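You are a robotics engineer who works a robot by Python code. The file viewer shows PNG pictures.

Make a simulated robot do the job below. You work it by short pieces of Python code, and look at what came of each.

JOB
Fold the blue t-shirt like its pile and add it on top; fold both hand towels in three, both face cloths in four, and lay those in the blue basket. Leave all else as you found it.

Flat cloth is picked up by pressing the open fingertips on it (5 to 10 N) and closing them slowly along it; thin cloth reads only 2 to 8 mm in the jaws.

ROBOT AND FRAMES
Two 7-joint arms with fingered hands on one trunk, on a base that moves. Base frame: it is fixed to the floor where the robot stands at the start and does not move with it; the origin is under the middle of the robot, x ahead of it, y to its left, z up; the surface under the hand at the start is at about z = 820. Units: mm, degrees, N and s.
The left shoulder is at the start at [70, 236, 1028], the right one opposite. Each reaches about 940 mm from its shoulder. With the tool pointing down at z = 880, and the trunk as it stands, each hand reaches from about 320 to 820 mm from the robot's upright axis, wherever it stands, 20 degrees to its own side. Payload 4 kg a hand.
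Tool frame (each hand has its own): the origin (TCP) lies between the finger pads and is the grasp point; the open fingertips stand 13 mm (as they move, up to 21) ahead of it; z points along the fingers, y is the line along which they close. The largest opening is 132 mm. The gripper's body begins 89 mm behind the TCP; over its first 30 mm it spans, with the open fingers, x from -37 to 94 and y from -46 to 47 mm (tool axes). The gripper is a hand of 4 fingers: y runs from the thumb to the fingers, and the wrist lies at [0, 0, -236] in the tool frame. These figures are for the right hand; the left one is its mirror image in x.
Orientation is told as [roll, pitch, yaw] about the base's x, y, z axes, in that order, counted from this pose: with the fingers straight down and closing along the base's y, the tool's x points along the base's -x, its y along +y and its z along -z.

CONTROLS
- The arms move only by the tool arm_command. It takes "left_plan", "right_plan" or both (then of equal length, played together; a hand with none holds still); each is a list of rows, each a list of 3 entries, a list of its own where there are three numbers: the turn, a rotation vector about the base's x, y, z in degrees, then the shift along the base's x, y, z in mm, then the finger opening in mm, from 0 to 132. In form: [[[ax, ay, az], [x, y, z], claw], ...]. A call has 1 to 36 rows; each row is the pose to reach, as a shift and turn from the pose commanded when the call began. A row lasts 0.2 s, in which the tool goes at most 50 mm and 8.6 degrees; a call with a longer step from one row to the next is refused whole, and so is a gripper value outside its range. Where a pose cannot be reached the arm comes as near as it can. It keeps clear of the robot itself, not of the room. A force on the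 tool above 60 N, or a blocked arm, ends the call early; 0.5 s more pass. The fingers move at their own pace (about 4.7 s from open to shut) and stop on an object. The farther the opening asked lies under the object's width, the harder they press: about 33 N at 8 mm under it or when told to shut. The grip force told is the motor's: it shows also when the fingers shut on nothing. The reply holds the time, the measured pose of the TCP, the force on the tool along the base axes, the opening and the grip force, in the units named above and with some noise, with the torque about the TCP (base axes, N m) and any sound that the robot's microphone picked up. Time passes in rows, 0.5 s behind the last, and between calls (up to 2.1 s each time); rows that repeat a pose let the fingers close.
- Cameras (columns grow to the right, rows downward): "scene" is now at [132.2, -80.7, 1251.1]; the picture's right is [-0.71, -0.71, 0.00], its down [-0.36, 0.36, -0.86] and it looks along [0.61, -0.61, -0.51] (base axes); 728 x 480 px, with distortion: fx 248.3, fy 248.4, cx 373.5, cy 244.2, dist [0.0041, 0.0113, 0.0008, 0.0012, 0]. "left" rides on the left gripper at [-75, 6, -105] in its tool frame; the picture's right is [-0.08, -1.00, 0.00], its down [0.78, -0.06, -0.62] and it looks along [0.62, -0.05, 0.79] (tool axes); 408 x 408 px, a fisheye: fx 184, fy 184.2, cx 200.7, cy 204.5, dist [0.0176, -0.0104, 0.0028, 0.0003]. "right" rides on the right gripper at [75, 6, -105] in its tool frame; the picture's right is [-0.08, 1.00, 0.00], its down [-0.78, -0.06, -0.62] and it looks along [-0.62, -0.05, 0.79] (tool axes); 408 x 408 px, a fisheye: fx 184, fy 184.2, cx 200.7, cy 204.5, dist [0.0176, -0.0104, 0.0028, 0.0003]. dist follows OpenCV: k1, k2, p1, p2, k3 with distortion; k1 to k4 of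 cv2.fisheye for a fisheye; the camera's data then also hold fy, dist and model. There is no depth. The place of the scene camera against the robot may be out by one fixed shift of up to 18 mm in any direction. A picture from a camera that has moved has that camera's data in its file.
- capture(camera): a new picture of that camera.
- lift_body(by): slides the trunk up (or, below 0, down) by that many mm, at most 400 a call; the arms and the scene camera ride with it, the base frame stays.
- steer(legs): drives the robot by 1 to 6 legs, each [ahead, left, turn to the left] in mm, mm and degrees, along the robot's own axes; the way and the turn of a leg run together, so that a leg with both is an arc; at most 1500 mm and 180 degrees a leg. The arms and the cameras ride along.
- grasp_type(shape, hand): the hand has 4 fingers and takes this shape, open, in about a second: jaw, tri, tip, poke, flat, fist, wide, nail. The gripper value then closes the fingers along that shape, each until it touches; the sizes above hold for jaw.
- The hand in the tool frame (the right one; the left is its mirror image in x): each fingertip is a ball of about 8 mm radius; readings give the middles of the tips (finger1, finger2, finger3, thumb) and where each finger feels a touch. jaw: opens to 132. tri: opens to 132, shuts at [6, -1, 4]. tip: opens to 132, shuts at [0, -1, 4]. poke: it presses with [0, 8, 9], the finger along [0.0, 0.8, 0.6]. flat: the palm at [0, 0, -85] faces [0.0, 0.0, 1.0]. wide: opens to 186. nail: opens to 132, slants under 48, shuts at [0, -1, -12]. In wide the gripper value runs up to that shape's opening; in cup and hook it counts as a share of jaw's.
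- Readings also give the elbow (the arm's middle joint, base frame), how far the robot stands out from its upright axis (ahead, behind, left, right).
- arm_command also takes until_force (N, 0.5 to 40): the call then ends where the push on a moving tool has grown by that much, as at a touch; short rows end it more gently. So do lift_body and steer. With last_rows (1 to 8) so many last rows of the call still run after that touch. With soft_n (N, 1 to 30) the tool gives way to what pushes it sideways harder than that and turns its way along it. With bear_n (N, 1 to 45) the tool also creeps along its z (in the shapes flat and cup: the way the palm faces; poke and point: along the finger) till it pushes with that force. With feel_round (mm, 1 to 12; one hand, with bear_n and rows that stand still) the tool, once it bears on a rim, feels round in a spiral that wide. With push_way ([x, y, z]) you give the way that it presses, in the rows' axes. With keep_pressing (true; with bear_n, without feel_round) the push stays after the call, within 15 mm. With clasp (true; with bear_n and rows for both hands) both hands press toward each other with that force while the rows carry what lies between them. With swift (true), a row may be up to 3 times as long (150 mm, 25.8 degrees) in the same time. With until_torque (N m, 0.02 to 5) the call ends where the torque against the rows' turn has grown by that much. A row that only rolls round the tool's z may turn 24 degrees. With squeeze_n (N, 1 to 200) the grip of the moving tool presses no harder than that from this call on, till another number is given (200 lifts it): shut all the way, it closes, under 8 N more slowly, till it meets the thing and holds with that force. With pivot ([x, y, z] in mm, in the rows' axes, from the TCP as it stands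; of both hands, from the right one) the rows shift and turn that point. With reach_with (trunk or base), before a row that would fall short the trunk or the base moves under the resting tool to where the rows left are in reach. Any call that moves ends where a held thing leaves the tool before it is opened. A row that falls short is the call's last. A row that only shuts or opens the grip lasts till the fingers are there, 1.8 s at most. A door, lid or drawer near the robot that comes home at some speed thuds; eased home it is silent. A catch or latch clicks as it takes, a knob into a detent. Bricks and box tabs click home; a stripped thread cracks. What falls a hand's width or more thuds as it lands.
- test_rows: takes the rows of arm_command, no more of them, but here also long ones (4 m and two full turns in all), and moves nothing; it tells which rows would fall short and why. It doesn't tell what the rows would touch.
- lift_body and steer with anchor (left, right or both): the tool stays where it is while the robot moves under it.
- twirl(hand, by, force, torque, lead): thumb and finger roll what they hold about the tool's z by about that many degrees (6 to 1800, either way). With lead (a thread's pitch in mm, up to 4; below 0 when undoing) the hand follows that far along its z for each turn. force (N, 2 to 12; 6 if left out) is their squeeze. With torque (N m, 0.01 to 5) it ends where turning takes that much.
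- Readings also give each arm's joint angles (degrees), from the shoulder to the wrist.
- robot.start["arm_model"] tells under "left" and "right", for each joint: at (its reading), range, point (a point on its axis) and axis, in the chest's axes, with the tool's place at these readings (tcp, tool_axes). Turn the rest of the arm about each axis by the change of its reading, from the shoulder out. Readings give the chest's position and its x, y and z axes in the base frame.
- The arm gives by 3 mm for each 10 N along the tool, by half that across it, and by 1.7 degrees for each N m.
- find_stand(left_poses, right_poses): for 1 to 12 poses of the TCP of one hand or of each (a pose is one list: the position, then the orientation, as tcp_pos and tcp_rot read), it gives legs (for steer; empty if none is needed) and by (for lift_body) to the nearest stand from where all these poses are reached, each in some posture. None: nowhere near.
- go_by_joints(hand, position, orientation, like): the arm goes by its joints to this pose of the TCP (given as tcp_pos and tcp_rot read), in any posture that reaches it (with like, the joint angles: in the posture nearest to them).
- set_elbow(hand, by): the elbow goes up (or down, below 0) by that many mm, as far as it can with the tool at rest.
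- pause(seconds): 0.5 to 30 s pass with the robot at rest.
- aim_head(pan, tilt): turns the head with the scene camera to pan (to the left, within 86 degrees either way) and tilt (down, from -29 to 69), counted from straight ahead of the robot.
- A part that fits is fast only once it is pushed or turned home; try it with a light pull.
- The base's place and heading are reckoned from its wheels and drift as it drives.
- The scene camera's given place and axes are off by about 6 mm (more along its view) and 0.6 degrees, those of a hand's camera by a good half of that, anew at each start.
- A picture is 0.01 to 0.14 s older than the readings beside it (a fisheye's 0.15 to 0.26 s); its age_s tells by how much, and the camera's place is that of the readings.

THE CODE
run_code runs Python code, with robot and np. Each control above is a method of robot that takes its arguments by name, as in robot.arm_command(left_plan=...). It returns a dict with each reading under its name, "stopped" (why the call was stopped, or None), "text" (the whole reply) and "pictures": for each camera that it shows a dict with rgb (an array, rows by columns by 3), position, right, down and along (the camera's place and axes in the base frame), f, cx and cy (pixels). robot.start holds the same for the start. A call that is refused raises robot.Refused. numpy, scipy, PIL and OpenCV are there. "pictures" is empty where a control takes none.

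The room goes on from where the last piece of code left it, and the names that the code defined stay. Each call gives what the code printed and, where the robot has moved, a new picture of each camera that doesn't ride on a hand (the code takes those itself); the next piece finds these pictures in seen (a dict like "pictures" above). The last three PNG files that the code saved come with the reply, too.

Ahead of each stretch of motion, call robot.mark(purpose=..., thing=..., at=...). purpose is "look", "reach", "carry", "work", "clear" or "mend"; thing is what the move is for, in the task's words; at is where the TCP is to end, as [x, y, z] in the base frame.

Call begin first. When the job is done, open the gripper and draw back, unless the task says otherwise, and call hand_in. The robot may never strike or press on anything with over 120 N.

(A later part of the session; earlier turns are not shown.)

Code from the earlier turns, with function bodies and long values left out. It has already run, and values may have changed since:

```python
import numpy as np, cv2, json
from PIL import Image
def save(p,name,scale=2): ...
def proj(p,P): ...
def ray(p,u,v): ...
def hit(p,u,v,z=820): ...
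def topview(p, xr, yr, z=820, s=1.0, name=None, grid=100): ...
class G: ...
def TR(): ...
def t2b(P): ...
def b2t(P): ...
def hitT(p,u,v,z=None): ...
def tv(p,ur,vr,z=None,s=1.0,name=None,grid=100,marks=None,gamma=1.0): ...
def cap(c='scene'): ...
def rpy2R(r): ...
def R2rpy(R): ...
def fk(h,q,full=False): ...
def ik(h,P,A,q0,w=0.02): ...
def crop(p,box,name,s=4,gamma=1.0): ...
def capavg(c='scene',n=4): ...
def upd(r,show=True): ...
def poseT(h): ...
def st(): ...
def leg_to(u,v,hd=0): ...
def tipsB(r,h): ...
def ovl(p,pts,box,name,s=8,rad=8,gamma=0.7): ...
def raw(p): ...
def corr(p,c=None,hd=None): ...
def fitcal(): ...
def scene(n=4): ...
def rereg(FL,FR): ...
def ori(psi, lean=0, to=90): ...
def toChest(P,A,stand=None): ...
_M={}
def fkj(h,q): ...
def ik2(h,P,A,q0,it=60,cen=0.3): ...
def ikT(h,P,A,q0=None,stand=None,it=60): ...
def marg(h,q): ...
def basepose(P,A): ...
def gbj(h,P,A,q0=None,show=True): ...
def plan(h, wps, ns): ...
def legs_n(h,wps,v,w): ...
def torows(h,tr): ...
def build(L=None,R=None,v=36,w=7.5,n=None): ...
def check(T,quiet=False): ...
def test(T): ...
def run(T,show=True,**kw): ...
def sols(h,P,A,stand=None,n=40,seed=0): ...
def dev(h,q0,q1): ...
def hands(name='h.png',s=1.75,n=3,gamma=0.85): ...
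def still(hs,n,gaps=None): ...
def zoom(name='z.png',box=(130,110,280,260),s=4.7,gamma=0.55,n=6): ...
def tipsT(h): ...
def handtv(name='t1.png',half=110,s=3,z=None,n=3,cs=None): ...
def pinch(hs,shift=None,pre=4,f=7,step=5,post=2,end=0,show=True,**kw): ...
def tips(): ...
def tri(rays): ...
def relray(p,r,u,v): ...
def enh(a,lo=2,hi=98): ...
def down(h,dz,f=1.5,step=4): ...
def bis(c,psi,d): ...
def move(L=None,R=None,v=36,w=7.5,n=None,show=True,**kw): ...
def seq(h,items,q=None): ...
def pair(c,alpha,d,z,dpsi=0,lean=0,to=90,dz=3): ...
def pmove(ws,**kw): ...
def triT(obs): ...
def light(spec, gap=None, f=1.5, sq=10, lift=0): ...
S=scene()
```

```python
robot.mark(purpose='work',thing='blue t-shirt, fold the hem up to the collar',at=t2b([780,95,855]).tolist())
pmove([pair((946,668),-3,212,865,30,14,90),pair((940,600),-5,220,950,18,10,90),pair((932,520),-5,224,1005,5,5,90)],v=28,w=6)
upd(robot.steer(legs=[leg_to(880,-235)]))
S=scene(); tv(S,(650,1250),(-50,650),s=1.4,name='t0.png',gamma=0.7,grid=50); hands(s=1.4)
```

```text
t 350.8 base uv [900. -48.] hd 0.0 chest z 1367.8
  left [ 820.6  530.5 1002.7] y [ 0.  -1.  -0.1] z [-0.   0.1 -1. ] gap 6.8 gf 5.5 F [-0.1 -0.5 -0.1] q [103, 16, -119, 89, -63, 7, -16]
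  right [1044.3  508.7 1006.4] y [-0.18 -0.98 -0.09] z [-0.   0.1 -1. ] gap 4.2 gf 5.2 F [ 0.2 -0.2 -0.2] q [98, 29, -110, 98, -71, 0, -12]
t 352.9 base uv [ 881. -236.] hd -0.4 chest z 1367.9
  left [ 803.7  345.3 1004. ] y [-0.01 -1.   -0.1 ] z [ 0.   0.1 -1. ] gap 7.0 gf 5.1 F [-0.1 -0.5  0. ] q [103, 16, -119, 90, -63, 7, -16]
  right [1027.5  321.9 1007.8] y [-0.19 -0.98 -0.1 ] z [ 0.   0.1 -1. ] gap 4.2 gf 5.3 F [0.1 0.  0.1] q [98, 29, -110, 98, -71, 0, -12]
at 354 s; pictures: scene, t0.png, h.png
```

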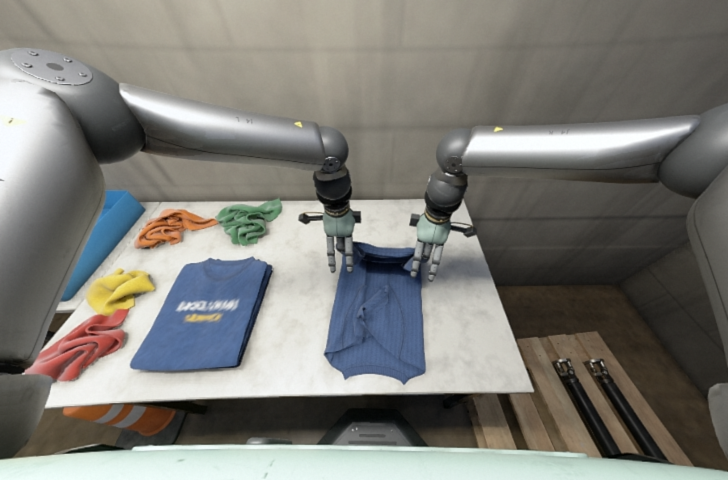

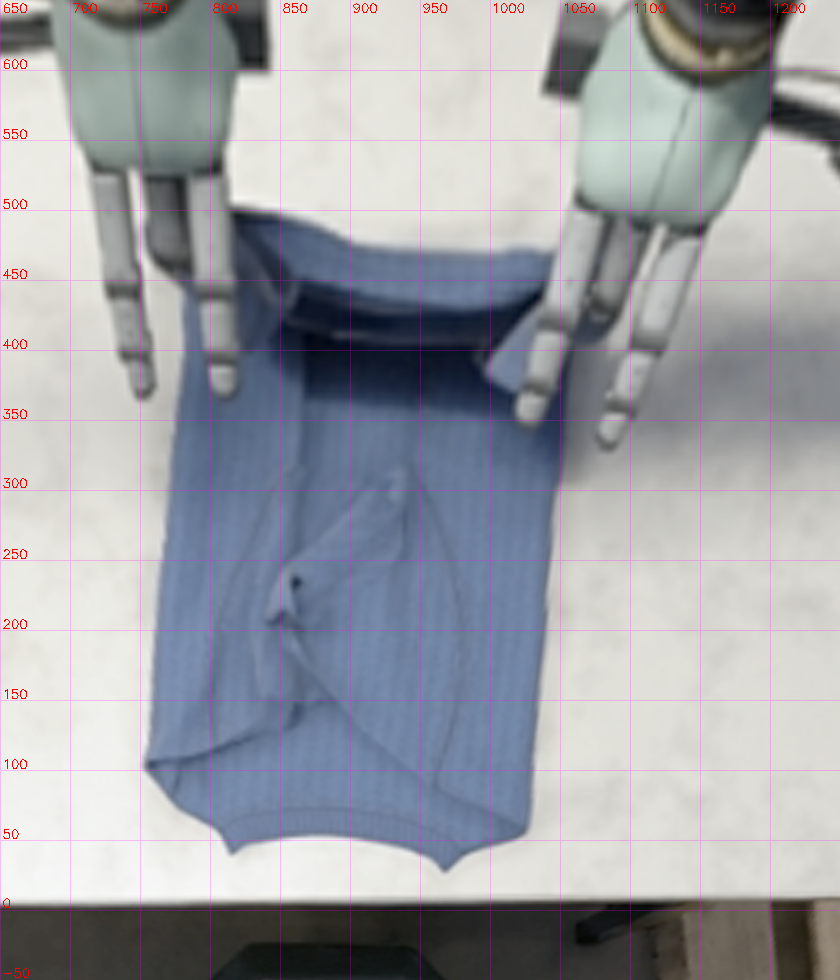

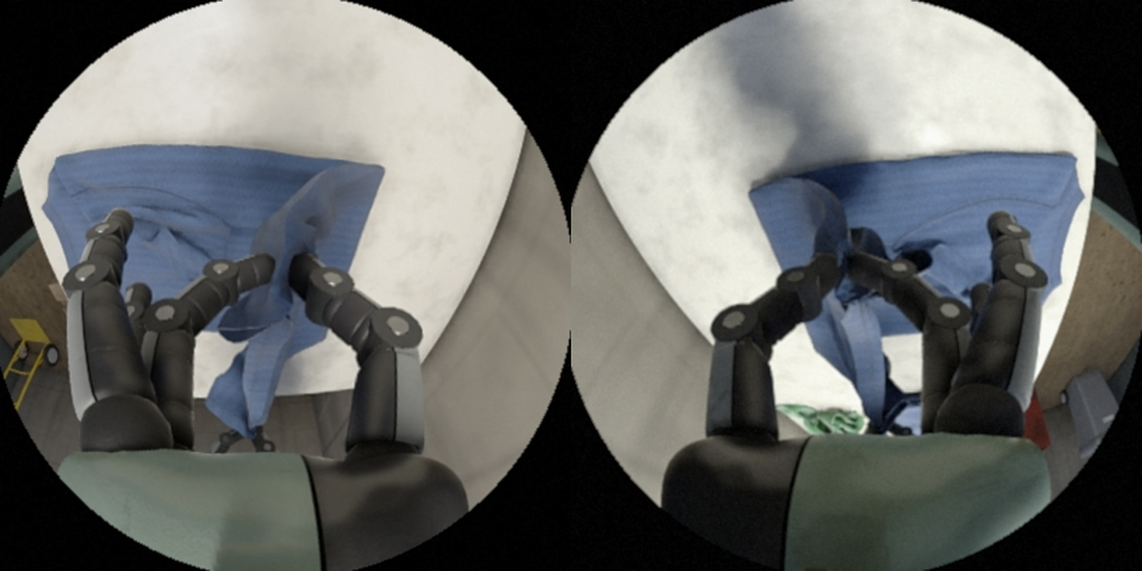

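```python
pmove([pair((902,215),-5,230,945,-8,6,90),pair((893,135),-5,232,868,-15,5,90)],v=24,w=6)
S=scene(); tv(S,(650,1250),(-50,500),s=1.4,name='t0.png',gamma=0.7,grid=50); hands(s=1.4)
```

```text
t 357.2 base uv [ 881. -236.] hd -0.4 chest z 1366.8
  left [777.9 147.6 866.5] y [-0.34 -0.94 -0.08] z [ 0.    0.08 -1.  ] gap 7.0 gf 5.6 F [-0.1 -0.   0. ] q [87, 22, -126, 117, -57, -23, -19]
  right [1009.1  127.5  869.4] y [ 0.17 -0.98 -0.09] z [-0.    0.09 -1.  ] gap 4.2 gf 5.2 F [0.1 0.  0. ] q [83, 28, -121, 121, -62, -28, -12]
at 357 s; pictures: scene, t0.png, h.png
```

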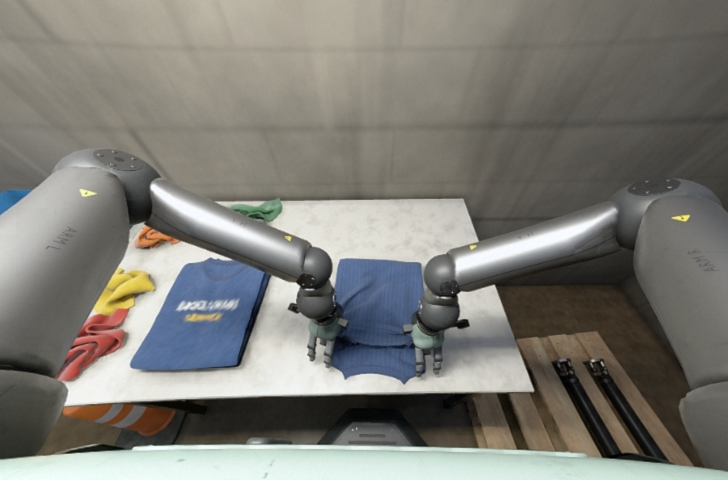

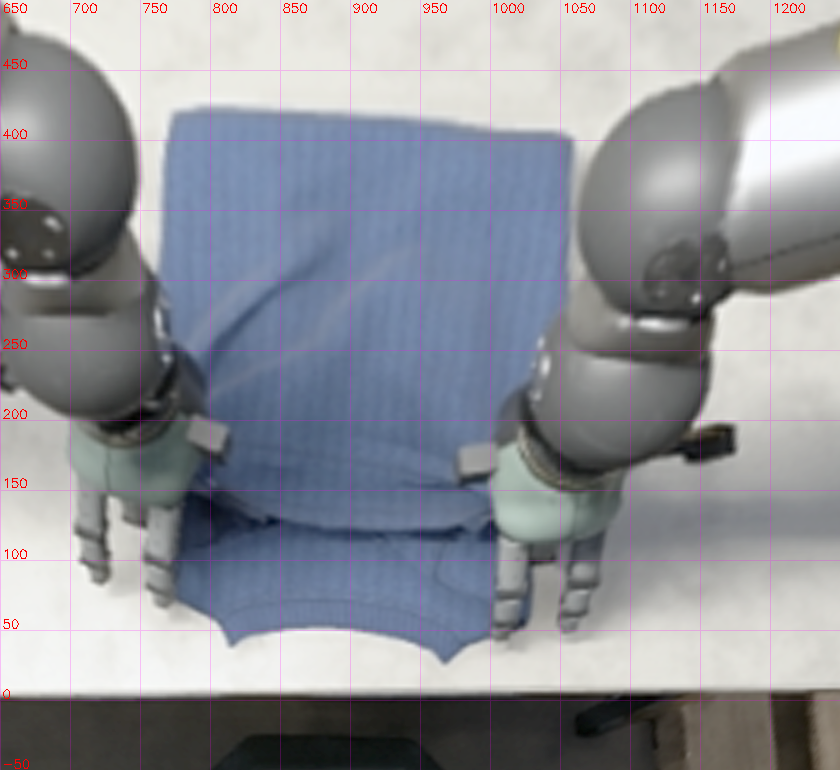

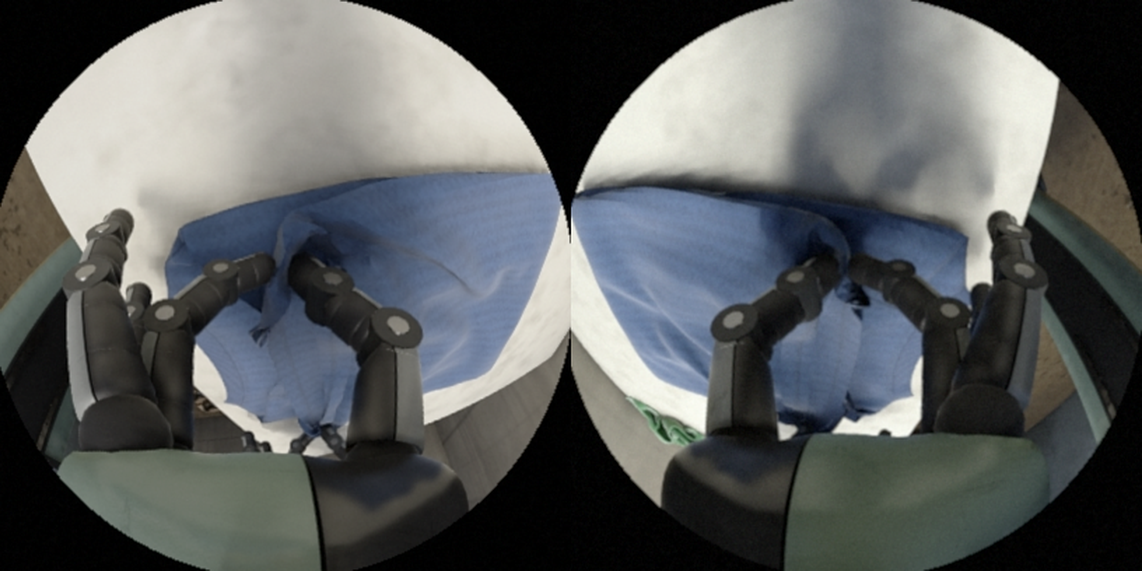

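```python
move(L=[((772,102,853),None,0)],R=[((1006,82,857),None,0)],v=12,show=False)
robot.mark(purpose='clear',thing='blue t-shirt',at=t2b([740,100,920]).tolist())
move(L=[((768,92,852),None,28),((760,72,858),None,44),((750,70,910),ori(-70),54),((740,100,925),ori(-5),56)],R=[((1008,72,856),None,28),((1013,52,862),None,44),((1025,50,912),ori(250),54),((1040,80,925),ori(185),56)],n=[6,3,3,9])
S=scene(); tv(S,(650,1250),(-50,500),s=1.4,name='t0.png',gamma=0.7,grid=50); handtv(z=830,half=110,s=3,cs=[(780,100),(1000,80)])
```

```text
t 363.9 base uv [ 881. -236.] hd -0.4 chest z 1367.0
  left [740.2 100.6 925. ] y [ 1.   -0.09 -0.01] z [-0.01 -0.   -1.  ] gap 54.6 gf 0.0 F [-0.2 -0.5  0.1] q [87, 33, -116, 130, -70, -19, 90]
  right [1040.2   80.6  925.5] y [-1.   -0.09 -0.  ] z [ 0. -0. -1.] gap 53.9 gf 0.1 F [ 0.2 -0.   0.1] q [84, 37, -114, 134, -73, -22, 89]
at 364 s; pictures: scene, t0.png, t1.png
```

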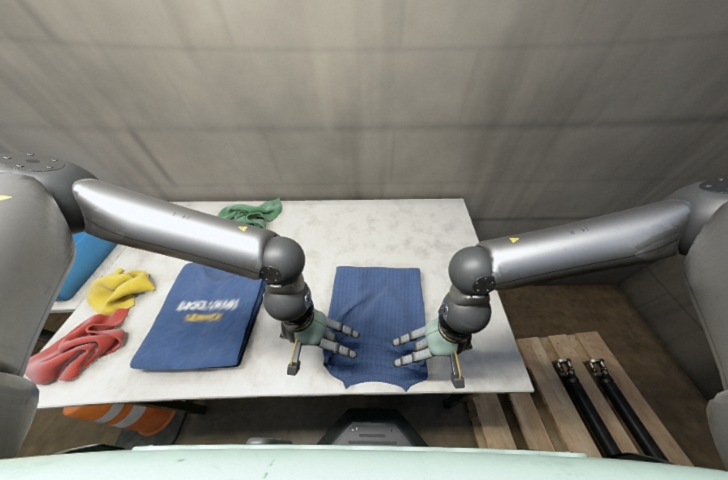

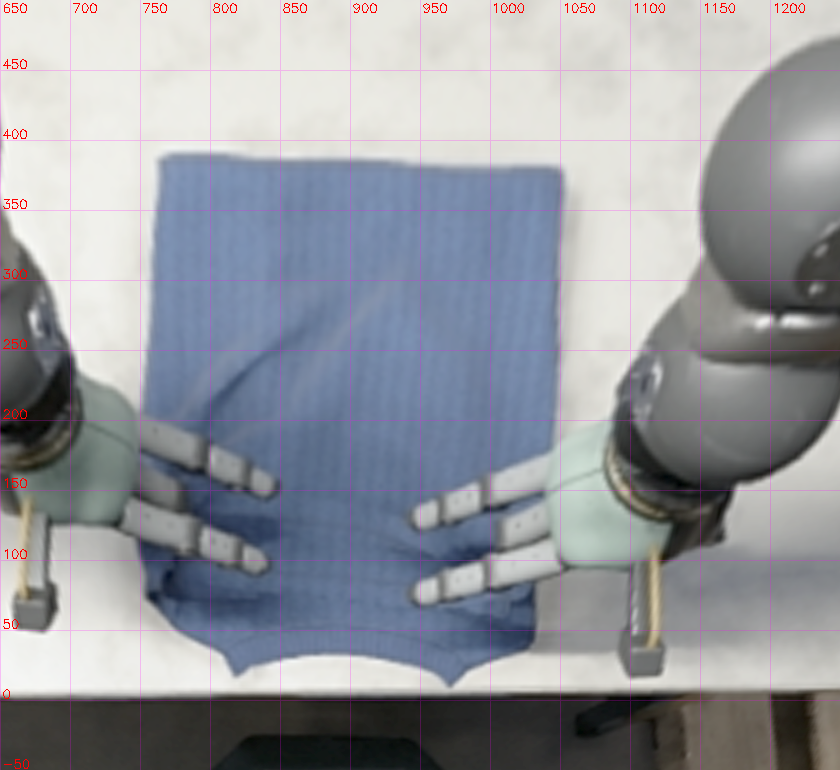

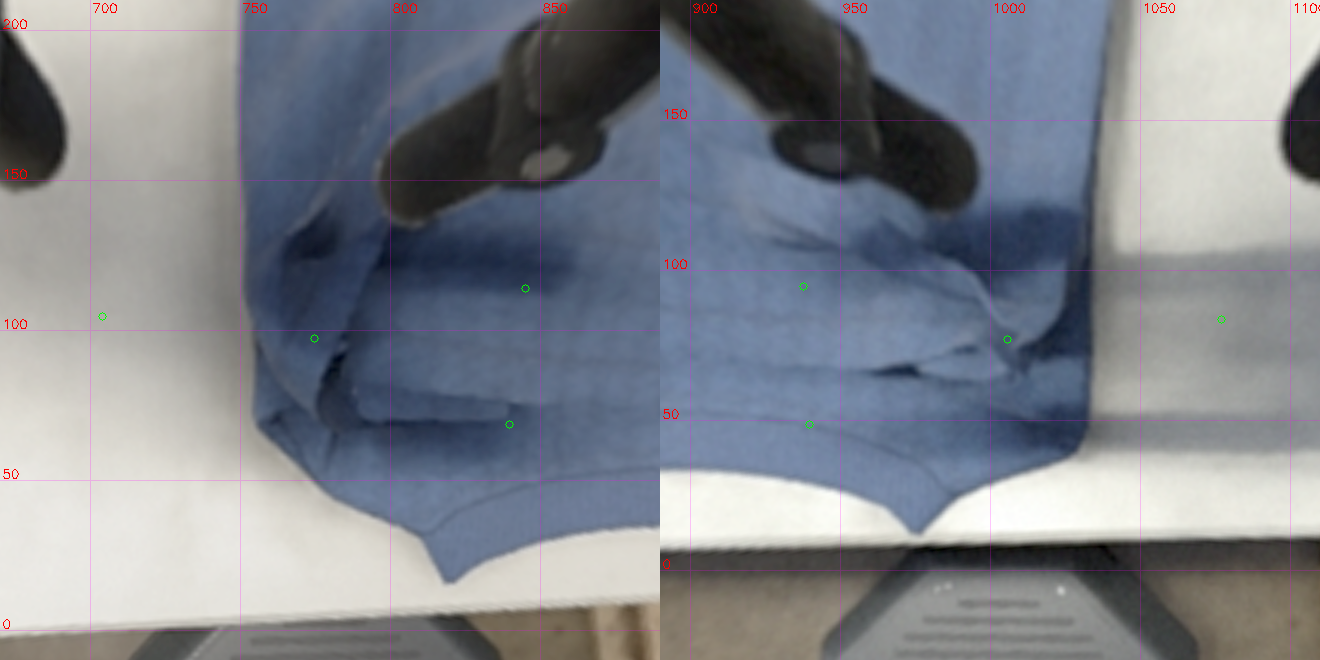

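```python
robot.mark(purpose='reach',thing='folded blue t-shirt',at=t2b([779,94,838]).tolist())
move(L=[((778,93,885),ori(45,5,45),60),((778,93,843),None,60)],R=[((1011,71,888),ori(125,5,125),60),((1011,71,847),None,60)],v=16,show=False)
pinch(['left','right'],{'left':(4,4,0),'right':(-3,4,0)},pre=5,f=6,end=0,post=2,squeeze_n=14)
tips(); zoom(box=(110,100,300,290),s=3.2)
```

```text
t 376.8 base uv [ 881. -236.] hd -0.4 chest z 1368.1
  left [783.1  97.2 836.9] y [0.7  0.7  0.09] z [ 0.07  0.06 -1.  ] gap 11.7 gf 13.7 F [ 0.3 -0.3  7.1] q [72, 29, -116, 119, -61, -34, 129]
  right [1007.1   75.1  838.9] y [-0.57  0.82  0.09] z [-0.05  0.07 -1.  ] gap 12.1 gf 14.1 F [-0.2 -0.8  6.3] q [70, 34, -116, 123, -62, -38, 138]
left [[-23.0, 79.0, 2.7], [-1.1, 7.8, 3.2], [22.9, 79.4, 2.6], [-0.1, -12.8, 3.0]] Tq [ 0.16 -0.1  -0.02] []
right [[23.4, 77.4, 2.4], [-0.1, 7.1, 2.0], [-23.1, 80.6, 2.0], [0.1, -11.9, 2.0]] Tq [0.09 0.09 0.01] []
at 377 s; pictures: scene, z.png
```

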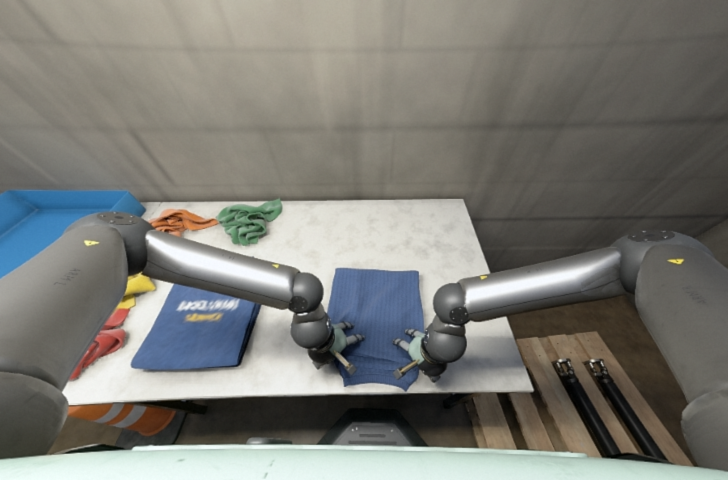

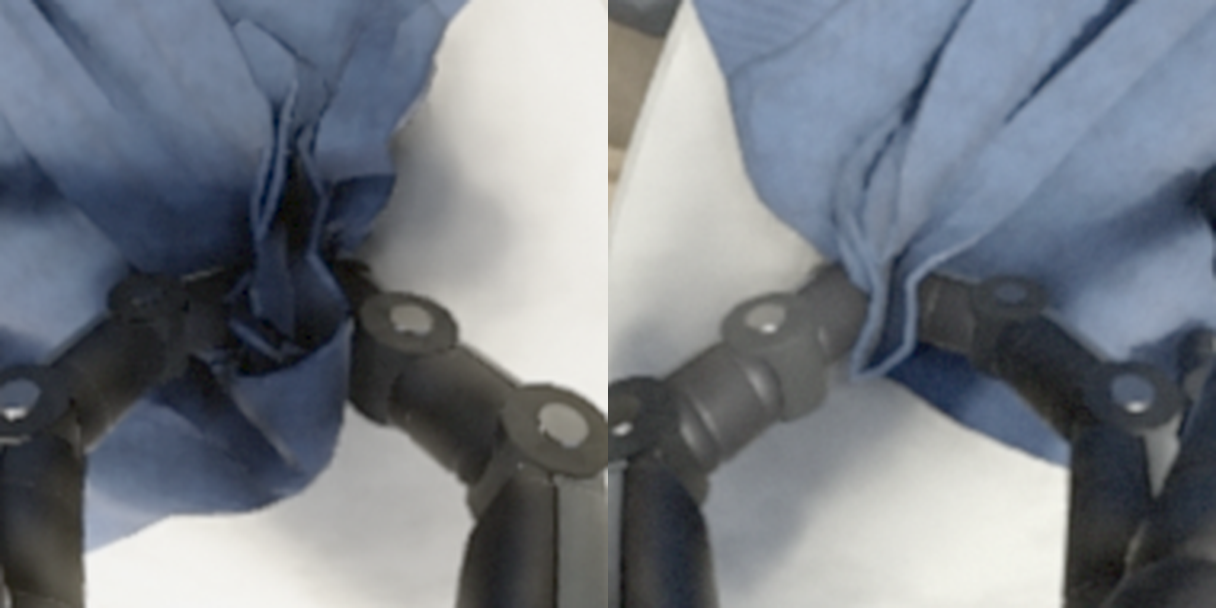

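```python
st()
def pair2(c,alpha,d,z,dpsi=0,lean=0,to=90,dz=3):
    e=np.array([np.cos(np.radians(alpha)),np.sin(np.radians(alpha))])*d/2
    return ((*(np.array(c)-e),z),ori(alpha+90-dpsi,lean,to),0),((*(np.array(c)+e),z+dz),ori(alpha+90+dpsi,lean,to),0)
robot.mark(purpose='carry',thing='folded blue t-shirt, to its pile',at=t2b([290,345,885]).tolist())
pmove([pair2((895,94),-5,227,870,32,3,90),pair2((897,135),-4,230,950,18)],v=22,w=6)
tips(); S=scene(); crop(S,(290,250,470,410),'c0.png',5,0.6); hands(s=1.6)
```

```text
t 376.8 base uv [ 881. -236.] hd -0.4 chest z 1368.1
  left [783.1  97.2 836.9] y [0.7  0.7  0.09] z [ 0.07  0.06 -1.  ] gap 11.7 gf 13.7 F [ 0.3 -0.3  7.1] q [72, 29, -116, 119, -61, -34, 129]
  right [1007.1   75.1  838.9] y [-0.57  0.82  0.09] z [-0.05  0.07 -1.  ] gap 12.1 gf 14.1 F [-0.2 -0.8  6.3] q [70, 34, -116, 123, -62, -38, 138]
t 378.8 base uv [ 881. -236.] hd -0.4 chest z 1367.5
  left [781.9 144.  948.1] y [ 0.38  0.93 -0.01] z [-0.01 -0.   -1.  ] gap 10.6 gf 13.9 F [ 0.1 -0.3 -0.3] q [90, 26, -112, 122, -72, -11, 163]
  right [1011.9  127.3  951.5] y [-0.24  0.97  0.  ] z [ 0.  0. -1.] gap 7.3 gf 14.2 F [-0.2 -0.1 -0.4] q [90, 32, -111, 128, -73, -14, 169]
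left [[-23.0, 78.6, 4.6], [-1.1, 7.8, 3.2], [22.6, 77.9, 4.2], [-0.4, -12.5, 1.7]] Tq [ 0.07 -0.05 -0.01] []
right [[22.7, 78.1, 3.6], [-0.2, 6.6, 2.6], [-22.4, 77.5, 4.7], [0.6, -11.5, 3.1]] Tq [0.03 0.01 0.  ] []
at 379 s; pictures: scene, c0.png, h.png
```

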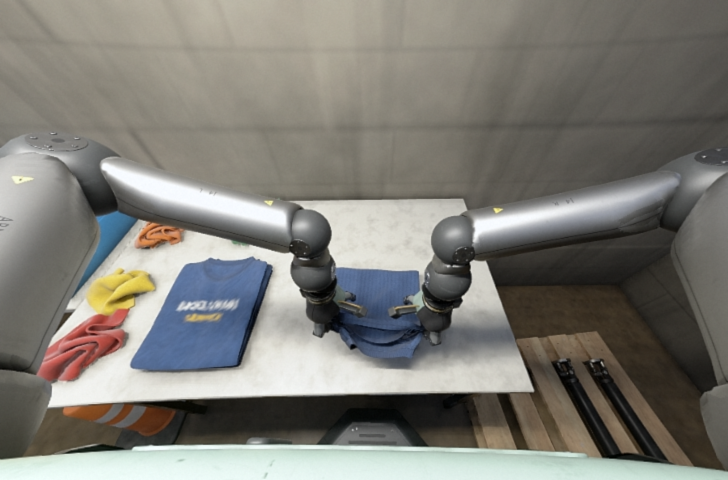

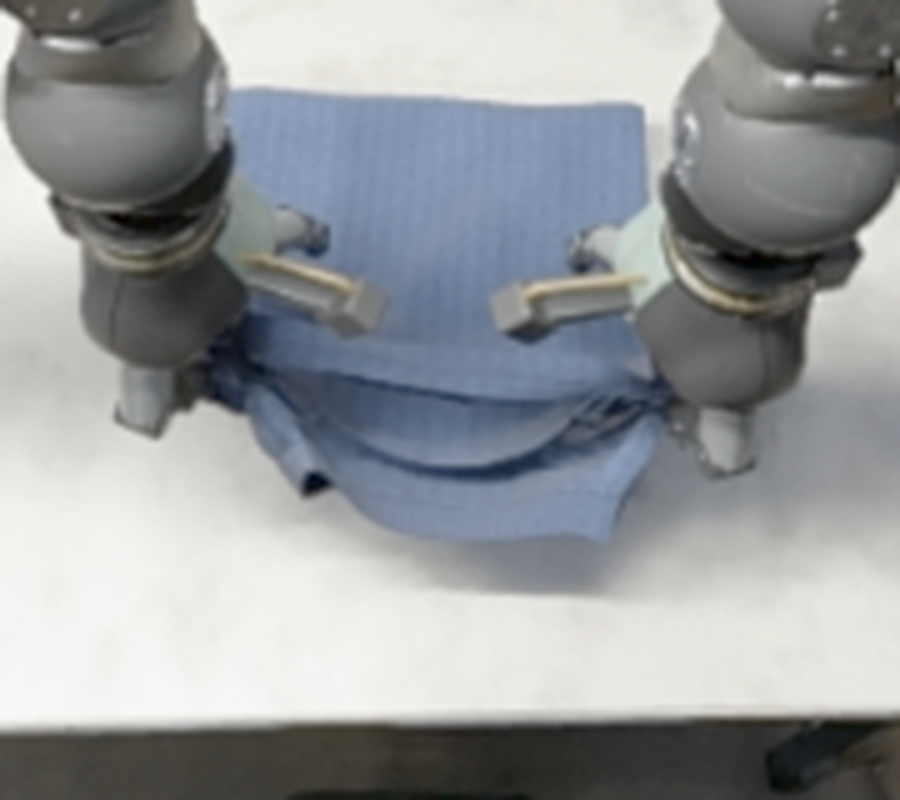

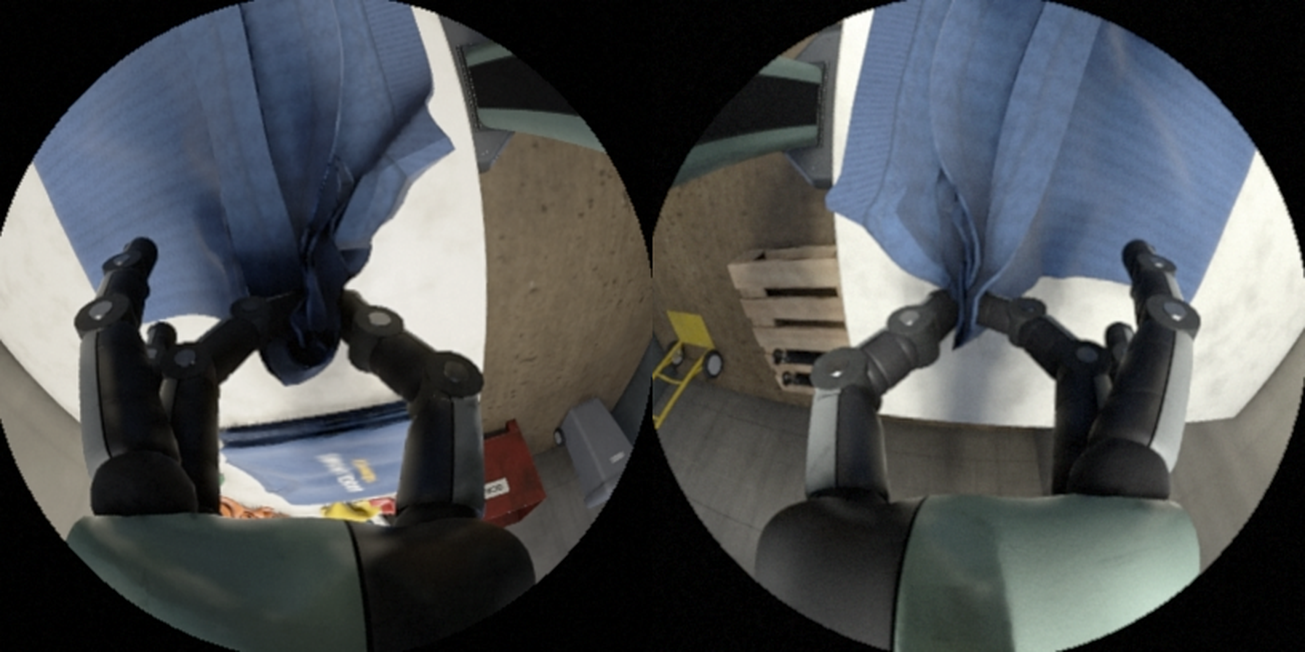

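```python
st()
```

```text
t 378.8 base uv [ 881. -236.] hd -0.4 chest z 1367.5
  left [781.9 144.  948.1] y [ 0.38  0.93 -0.01] z [-0.01 -0.   -1.  ] gap 10.6 gf 13.9 F [ 0.1 -0.3 -0.3] q [90, 26, -112, 122, -72, -11, 163]
  right [1011.9  127.3  951.5] y [-0.24  0.97  0.  ] z [ 0.  0. -1.] gap 7.3 gf 14.2 F [-0.2 -0.1 -0.4] q [90, 32, -111, 128, -73, -14, 169]
at 379 s; pictures: none, as the robot has not moved
```

```python
p=scene(4); Image.fromarray(cv2.resize(p['rgb'],None,fx=1.6,fy=1.6,interpolation=cv2.INTER_CUBIC)).save('a.png')
hands()
```

```text
at 379 s; pictures: a.png, h.png
```

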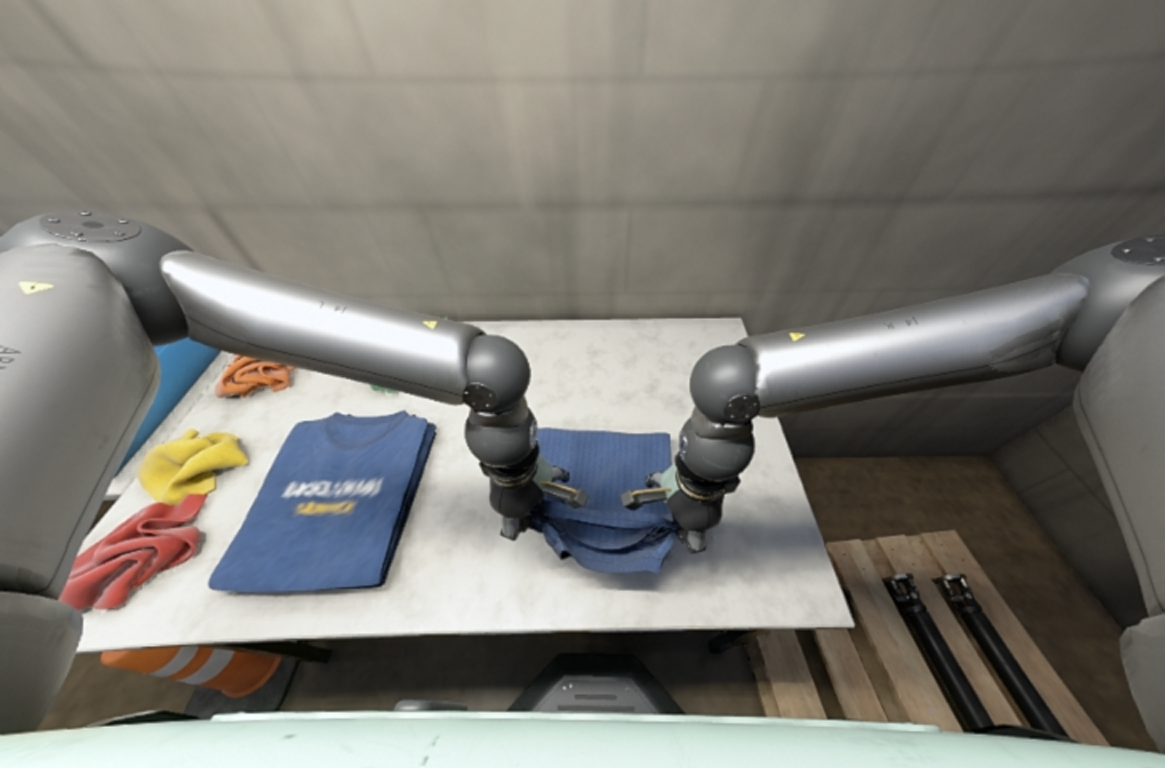

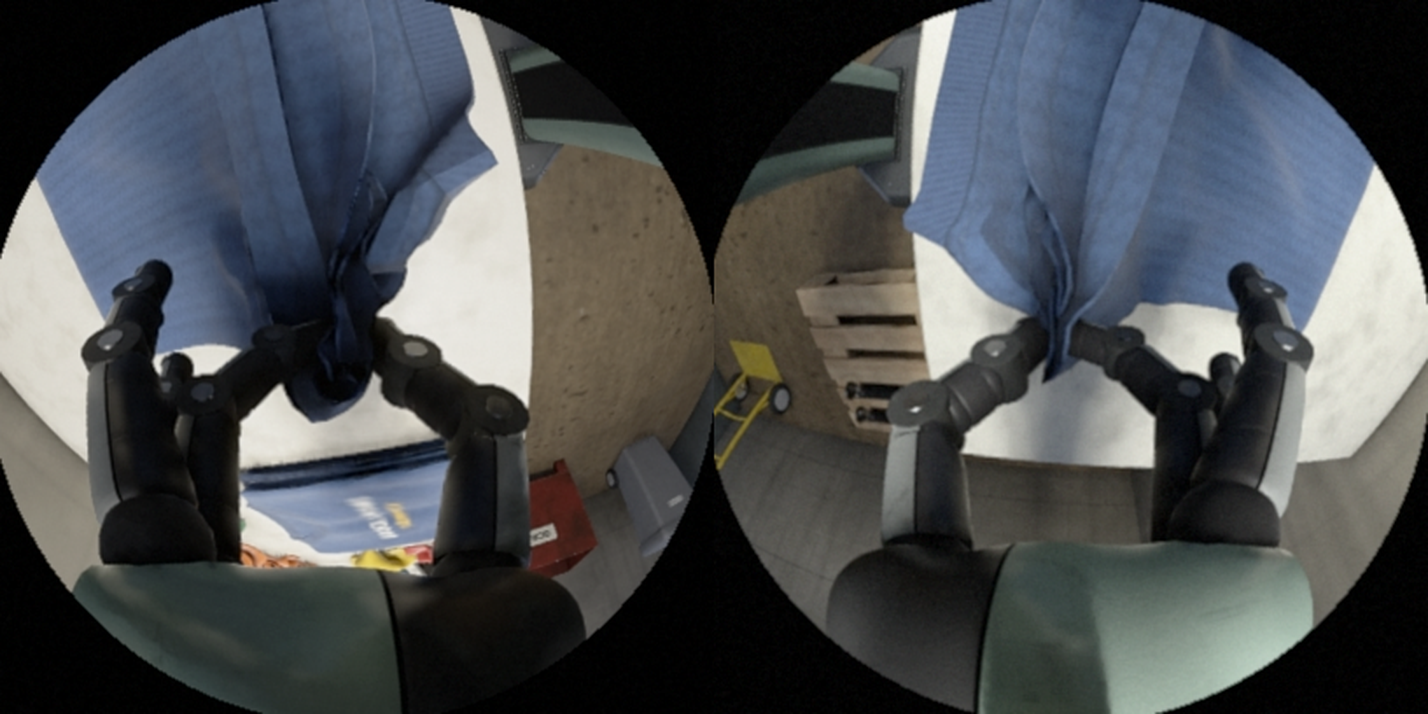

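```python
tv(p,(600,1200),(0,500),822,1.6,'a.png',50)
tv(p,(150,650),(0,500),855,1.6,'b.png',50)
for h,i in (('left',0),('right',1)):
    it=[]
    for stand,c,z,al,lean in [((881,-236,0),(897,200),1100,-2,0),((881,-236,0),(881,150),1190,0,0),((405,-290,0),(405,20),1190,0,0),((405,-290,0),(405,90),1140,0,0),((405,-290,0),(405,230),1020,2,0),((405,-290,0),(405,350),890,4,0),((405,-290,0),(405,410),900,4,0)]:
        w=pair2(c,al,232,z,18,lean)[i]; it.append((stand,np.round(w[0]),w[1]))
    try: seq(h,it)
    except Exception as e: print(e)
```

```text
not enough values to unpack (expected 4, got 3)
not enough values to unpack (expected 4, got 3)
at 379 s; pictures: a.png, b.png
```

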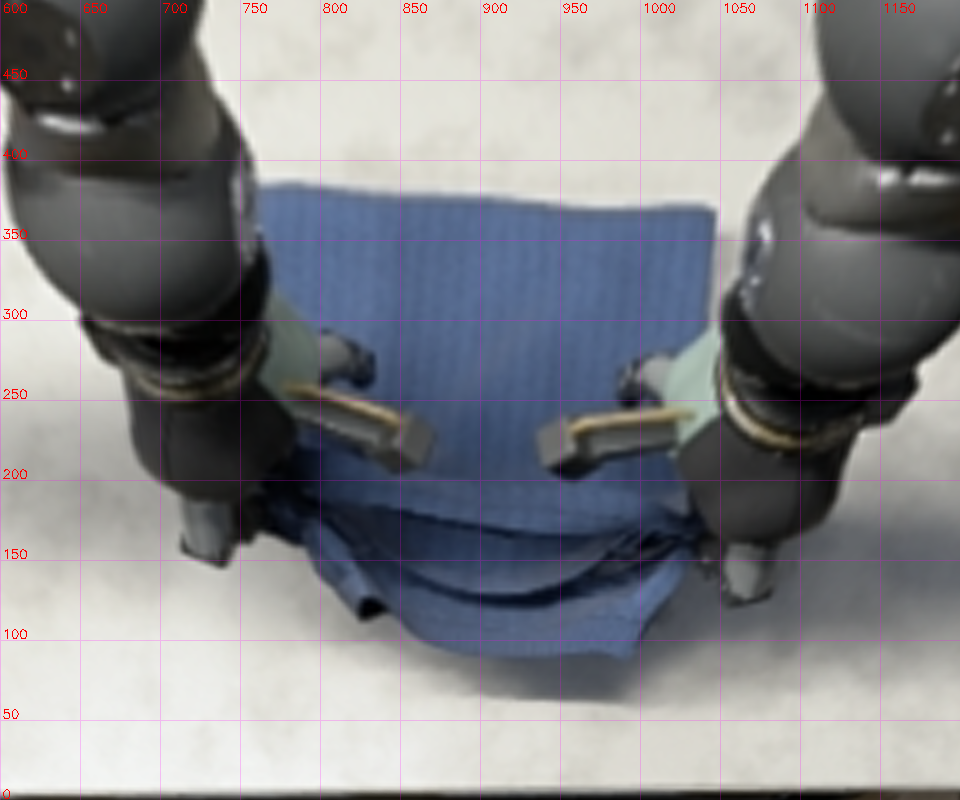

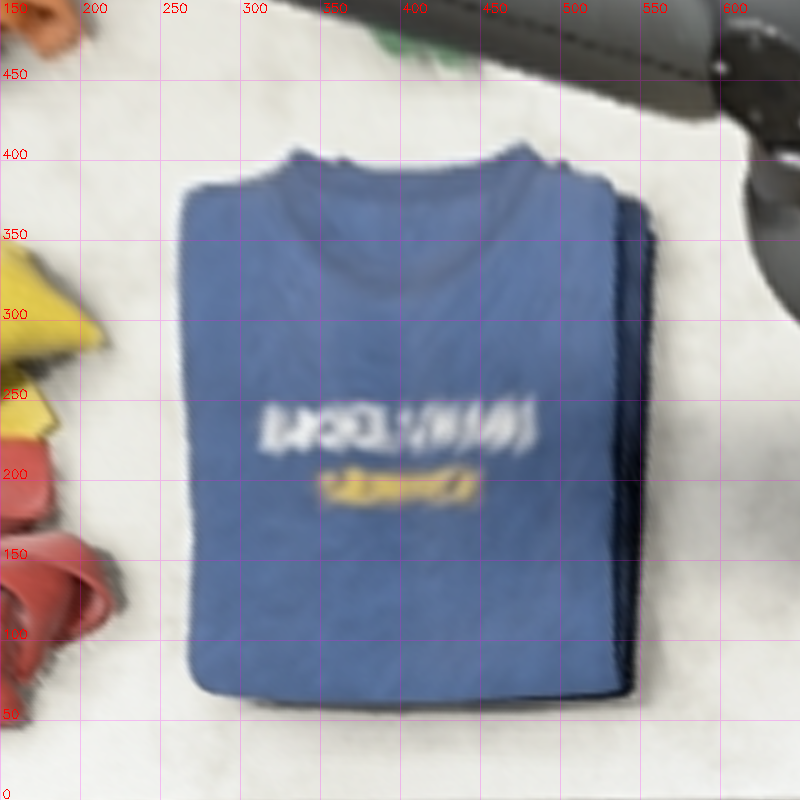

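```python
for h,i in (('left',0),('right',1)):
    it=[]
    for stand,c,z,al,lean in [((881,-236,0,1367),(895,180),1060,-2,0),((881,-236,0,1367),(881,180),1190,0,0),((402,-290,0,1367),(402,100),1190,0,0),((402,-290,0,1367),(402,40),1190,0,0),((402,-290,0,1367),(402,90),1140,0,0),((402,-290,0,1367),(402,230),1020,0,-5),((402,-290,0,1367),(402,350),890,0,0),((402,-290,0,1367),(402,410),900,0,0)]:
        w=pair2(c,al,232,z,18,lean)[i]; it.append((stand,np.round(w[0]),w[1]))
    seq(h,it)
print(_M['left']['lo'],_M['left']['hi'])
```

```text
left (881, -236, 0, 1367) [ 779.  184. 1060.] err 0 0 m 8 [113, 25, -116, 122, -66, 9, 164]
   left (881, -236, 0, 1367) [ 765.  180. 1190.] err 0 0 m 7 [133, 29, -115, 124, -67, 30, 165]
   left (402, -290, 0, 1367) [ 286.  100. 1190.] err 0 0 m 2 [133, 30, -113, 129, -67, 29, 170]
   left (402, -290, 0, 1367) [ 286.   40. 1190.] err 20 3 m 1 [118, 37, -90, 136, -83, 30, 171]
   left (402, -290, 0, 1367) [ 286.   90. 1140.] err 0 0 m 1 [116, 33, -101, 132, -78, 18, 171]
   left (402, -290, 0, 1367) [ 286.  230. 1020.] err 0 0 m 20 [107, 20, -122, 95, -64, 18, 145]
   left (402, -290, 0, 1367) [286. 350. 890.] err 0 0 m 22 [85, 6, -121, 51, -62, 15, 122]
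   left (402, -290, 0, 1367) [286. 410. 900.] err 2 0 m 1 [81, -9, -146, 20, -53, 44, 122]
   right (881, -236, 0, 1367) [1011.  176. 1063.] err 0 0 m 6 [114, 31, -117, 126, -66, 9, 166]
   right (881, -236, 0, 1367) [ 997.  180. 1193.] err 0 0 m 7 [134, 29, -115, 124, -67, 30, 165]
   right (402, -290, 0, 1367) [ 518.  100. 1193.] err 0 0 m 3 [134, 31, -113, 129, -67, 30, 169]
   right (402, -290, 0, 1367) [ 518.   40. 1193.] err 18 3 m 1 [119, 38, -90, 137, -83, 30, 171]
   right (402, -290, 0, 1367) [ 518.   90. 1143.] err 0 0 m 1 [120, 33, -105, 132, -74, 20, 171]
   right (402, -290, 0, 1367) [ 518.  230. 1023.] err 0 0 m 20 [107, 21, -122, 95, -64, 19, 145]
   right (402, -290, 0, 1367) [518. 350. 893.] err 0 0 m 22 [85, 7, -121, 52, -62, 15, 122]
   right (402, -290, 0, 1367) [518. 410. 903.] err 2 0 m 1 [81, -9, -146, 20, -53, 45, 121]
[ -66.  -23. -147.    2.  -84. -115. -172.] [170. 147. 147. 144.  84. 115. 172.]
at 379 s; pictures: none, as the robot has not moved
```

```python
robot.mark(purpose='carry',thing='blue t-shirt',at=t2b([881,185,1190]).tolist())
pmove([pair2((892,190),-3,232,1060,19),pair2((881,185),0,233,1190,19)],v=26)
p=scene(4); Image.fromarray(cv2.resize(p['rgb'],None,fx=1.6,fy=1.6,interpolation=cv2.INTER_CUBIC)).save('a.png')
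hands()
```

```text
t 382.4 base uv [ 881. -236.] hd -0.4 chest z 1367.1
  left [ 764.4  183.8 1189.9] y [0.33 0.94 0.  ] z [-0.  0. -1.] gap 10.6 gf 13.9 F [-0.1 -0.5 -0.7] q [130, 31, -110, 125, -71, 28, 164]
  right [ 998.2  184.5 1192.3] y [-0.32  0.95  0.  ] z [-0.  0. -1.] gap 7.0 gf 14.0 F [-0.  -0.2 -0.5] q [130, 31, -110, 125, -72, 28, 163]
at 383 s; pictures: scene, a.png, h.png
```

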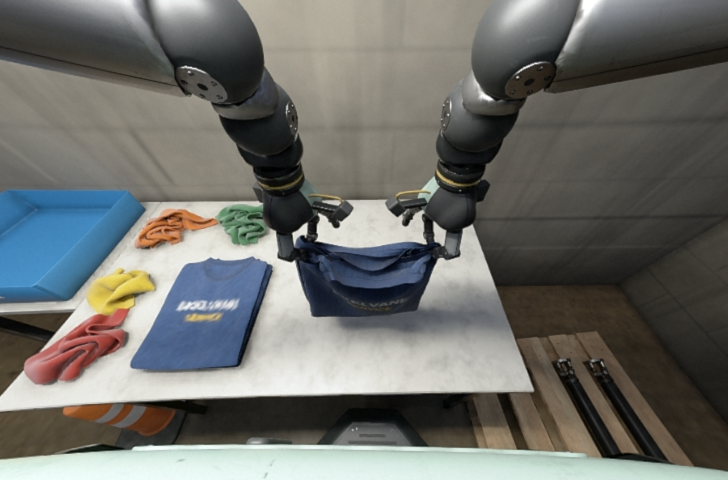

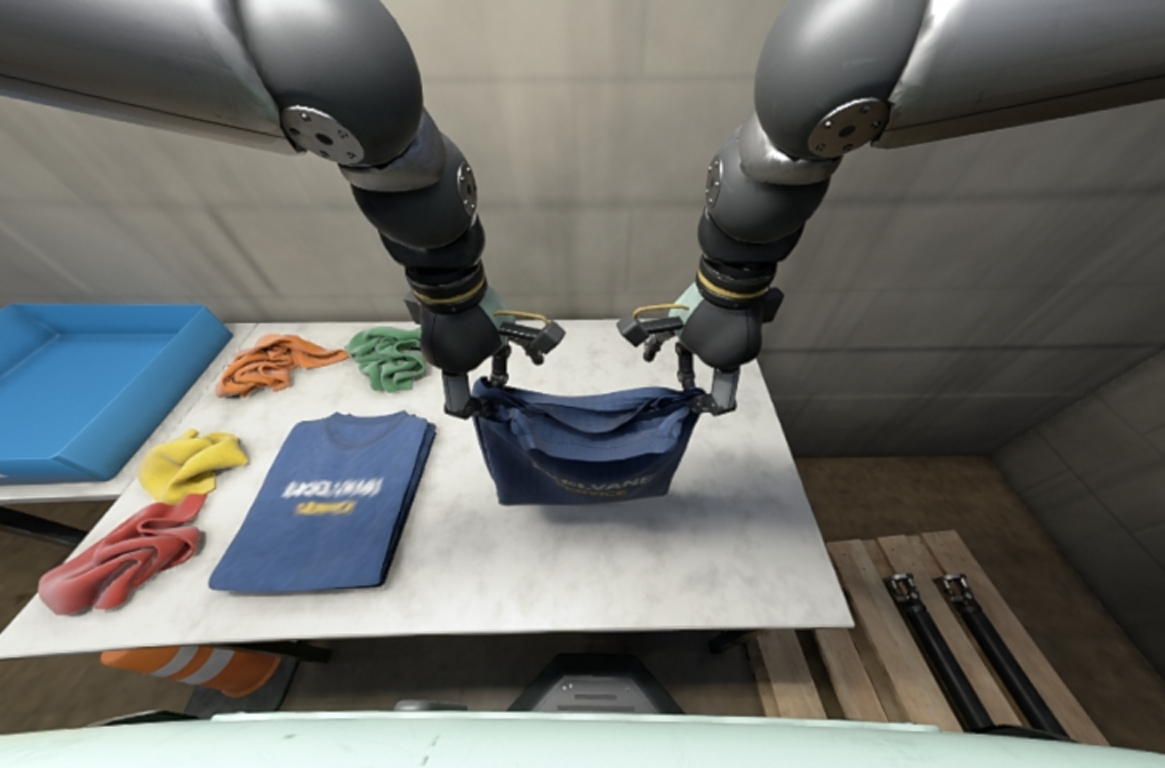

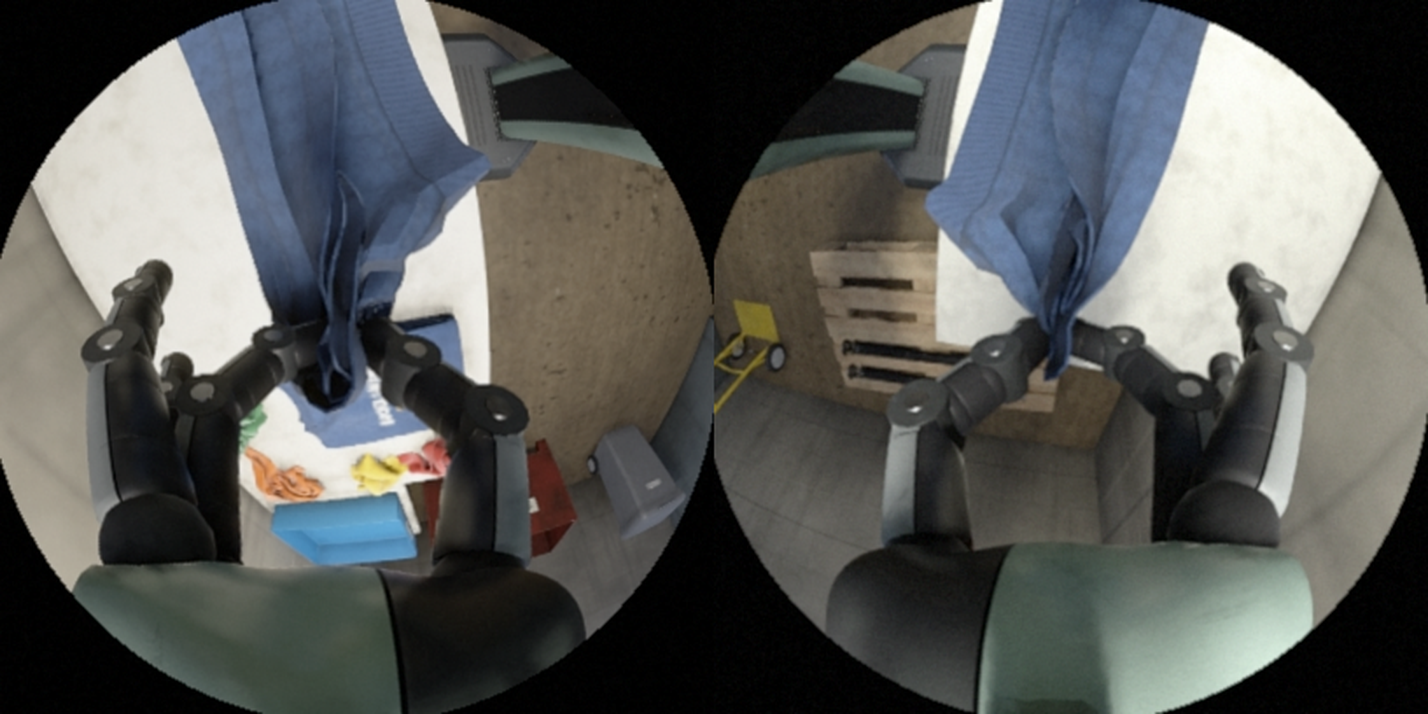

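```python
crop(p,(270,220,470,340),'a.png',5,0.7)
for px,py in ((312,316),(365,316),(416,310)):
    for z in (860,880,900,920): print(px,py,z,np.round(hitT(p,px,py,z)),end=' | ')
    print()
```

```text
312 316 860 [714. 194. 860.] | 312 316 880 [719. 185. 880.] | 312 316 900 [724. 177. 900.] | 312 316 920 [728. 169. 920.] | 
365 316 860 [866. 192. 860.] | 365 316 880 [867. 184. 880.] | 365 316 900 [867. 176. 900.] | 365 316 920 [868. 168. 920.] | 
416 310 860 [1016.  210.  860.] | 416 310 880 [1012.  201.  880.] | 416 310 900 [1008.  192.  900.] | 416 310 920 [1004.  184.  920.] |
at 383 s; pictures: a.png
```

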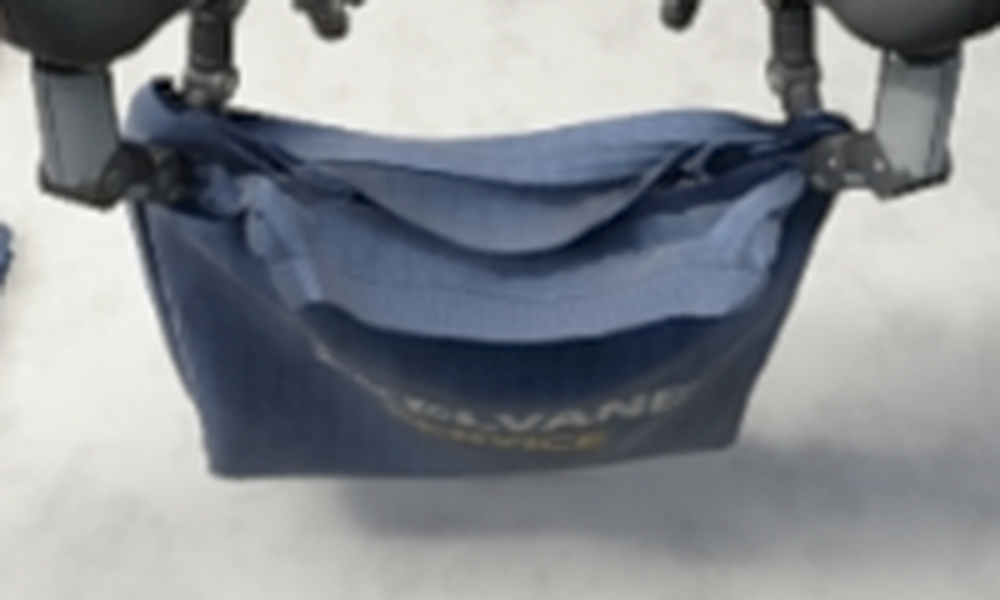

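```python
robot.mark(purpose='carry',thing='blue t-shirt',at=t2b([413,-22,1190]).tolist())
upd(robot.steer(legs=[leg_to(413,-443,0)]))
p=scene(4); crop(p,(250,150,480,400),'a.png',4,0.8)
tv(p,(150,650),(-50,500),855,1.6,'b.png',50)
```

```text
t 385.9 base uv [ 425. -446.] hd 0.4 chest z 1367.0
  left [ 298.5  -31.  1190.1] y [0.31 0.95 0.  ] z [ 0.01 -0.   -1.  ] gap 9.5 gf 13.8 F [-0.2 -0.2 -0.5] q [130, 31, -110, 125, -71, 28, 164]
  right [ 532.1  -25.5 1192.3] y [-0.34  0.94  0.  ] z [ 0.  0. -1.] gap 7.0 gf 14.5 F [-0.3 -0.8 -0.6] q [130, 31, -110, 124, -72, 28, 163]
at 386 s; pictures: scene, a.png, b.png
```

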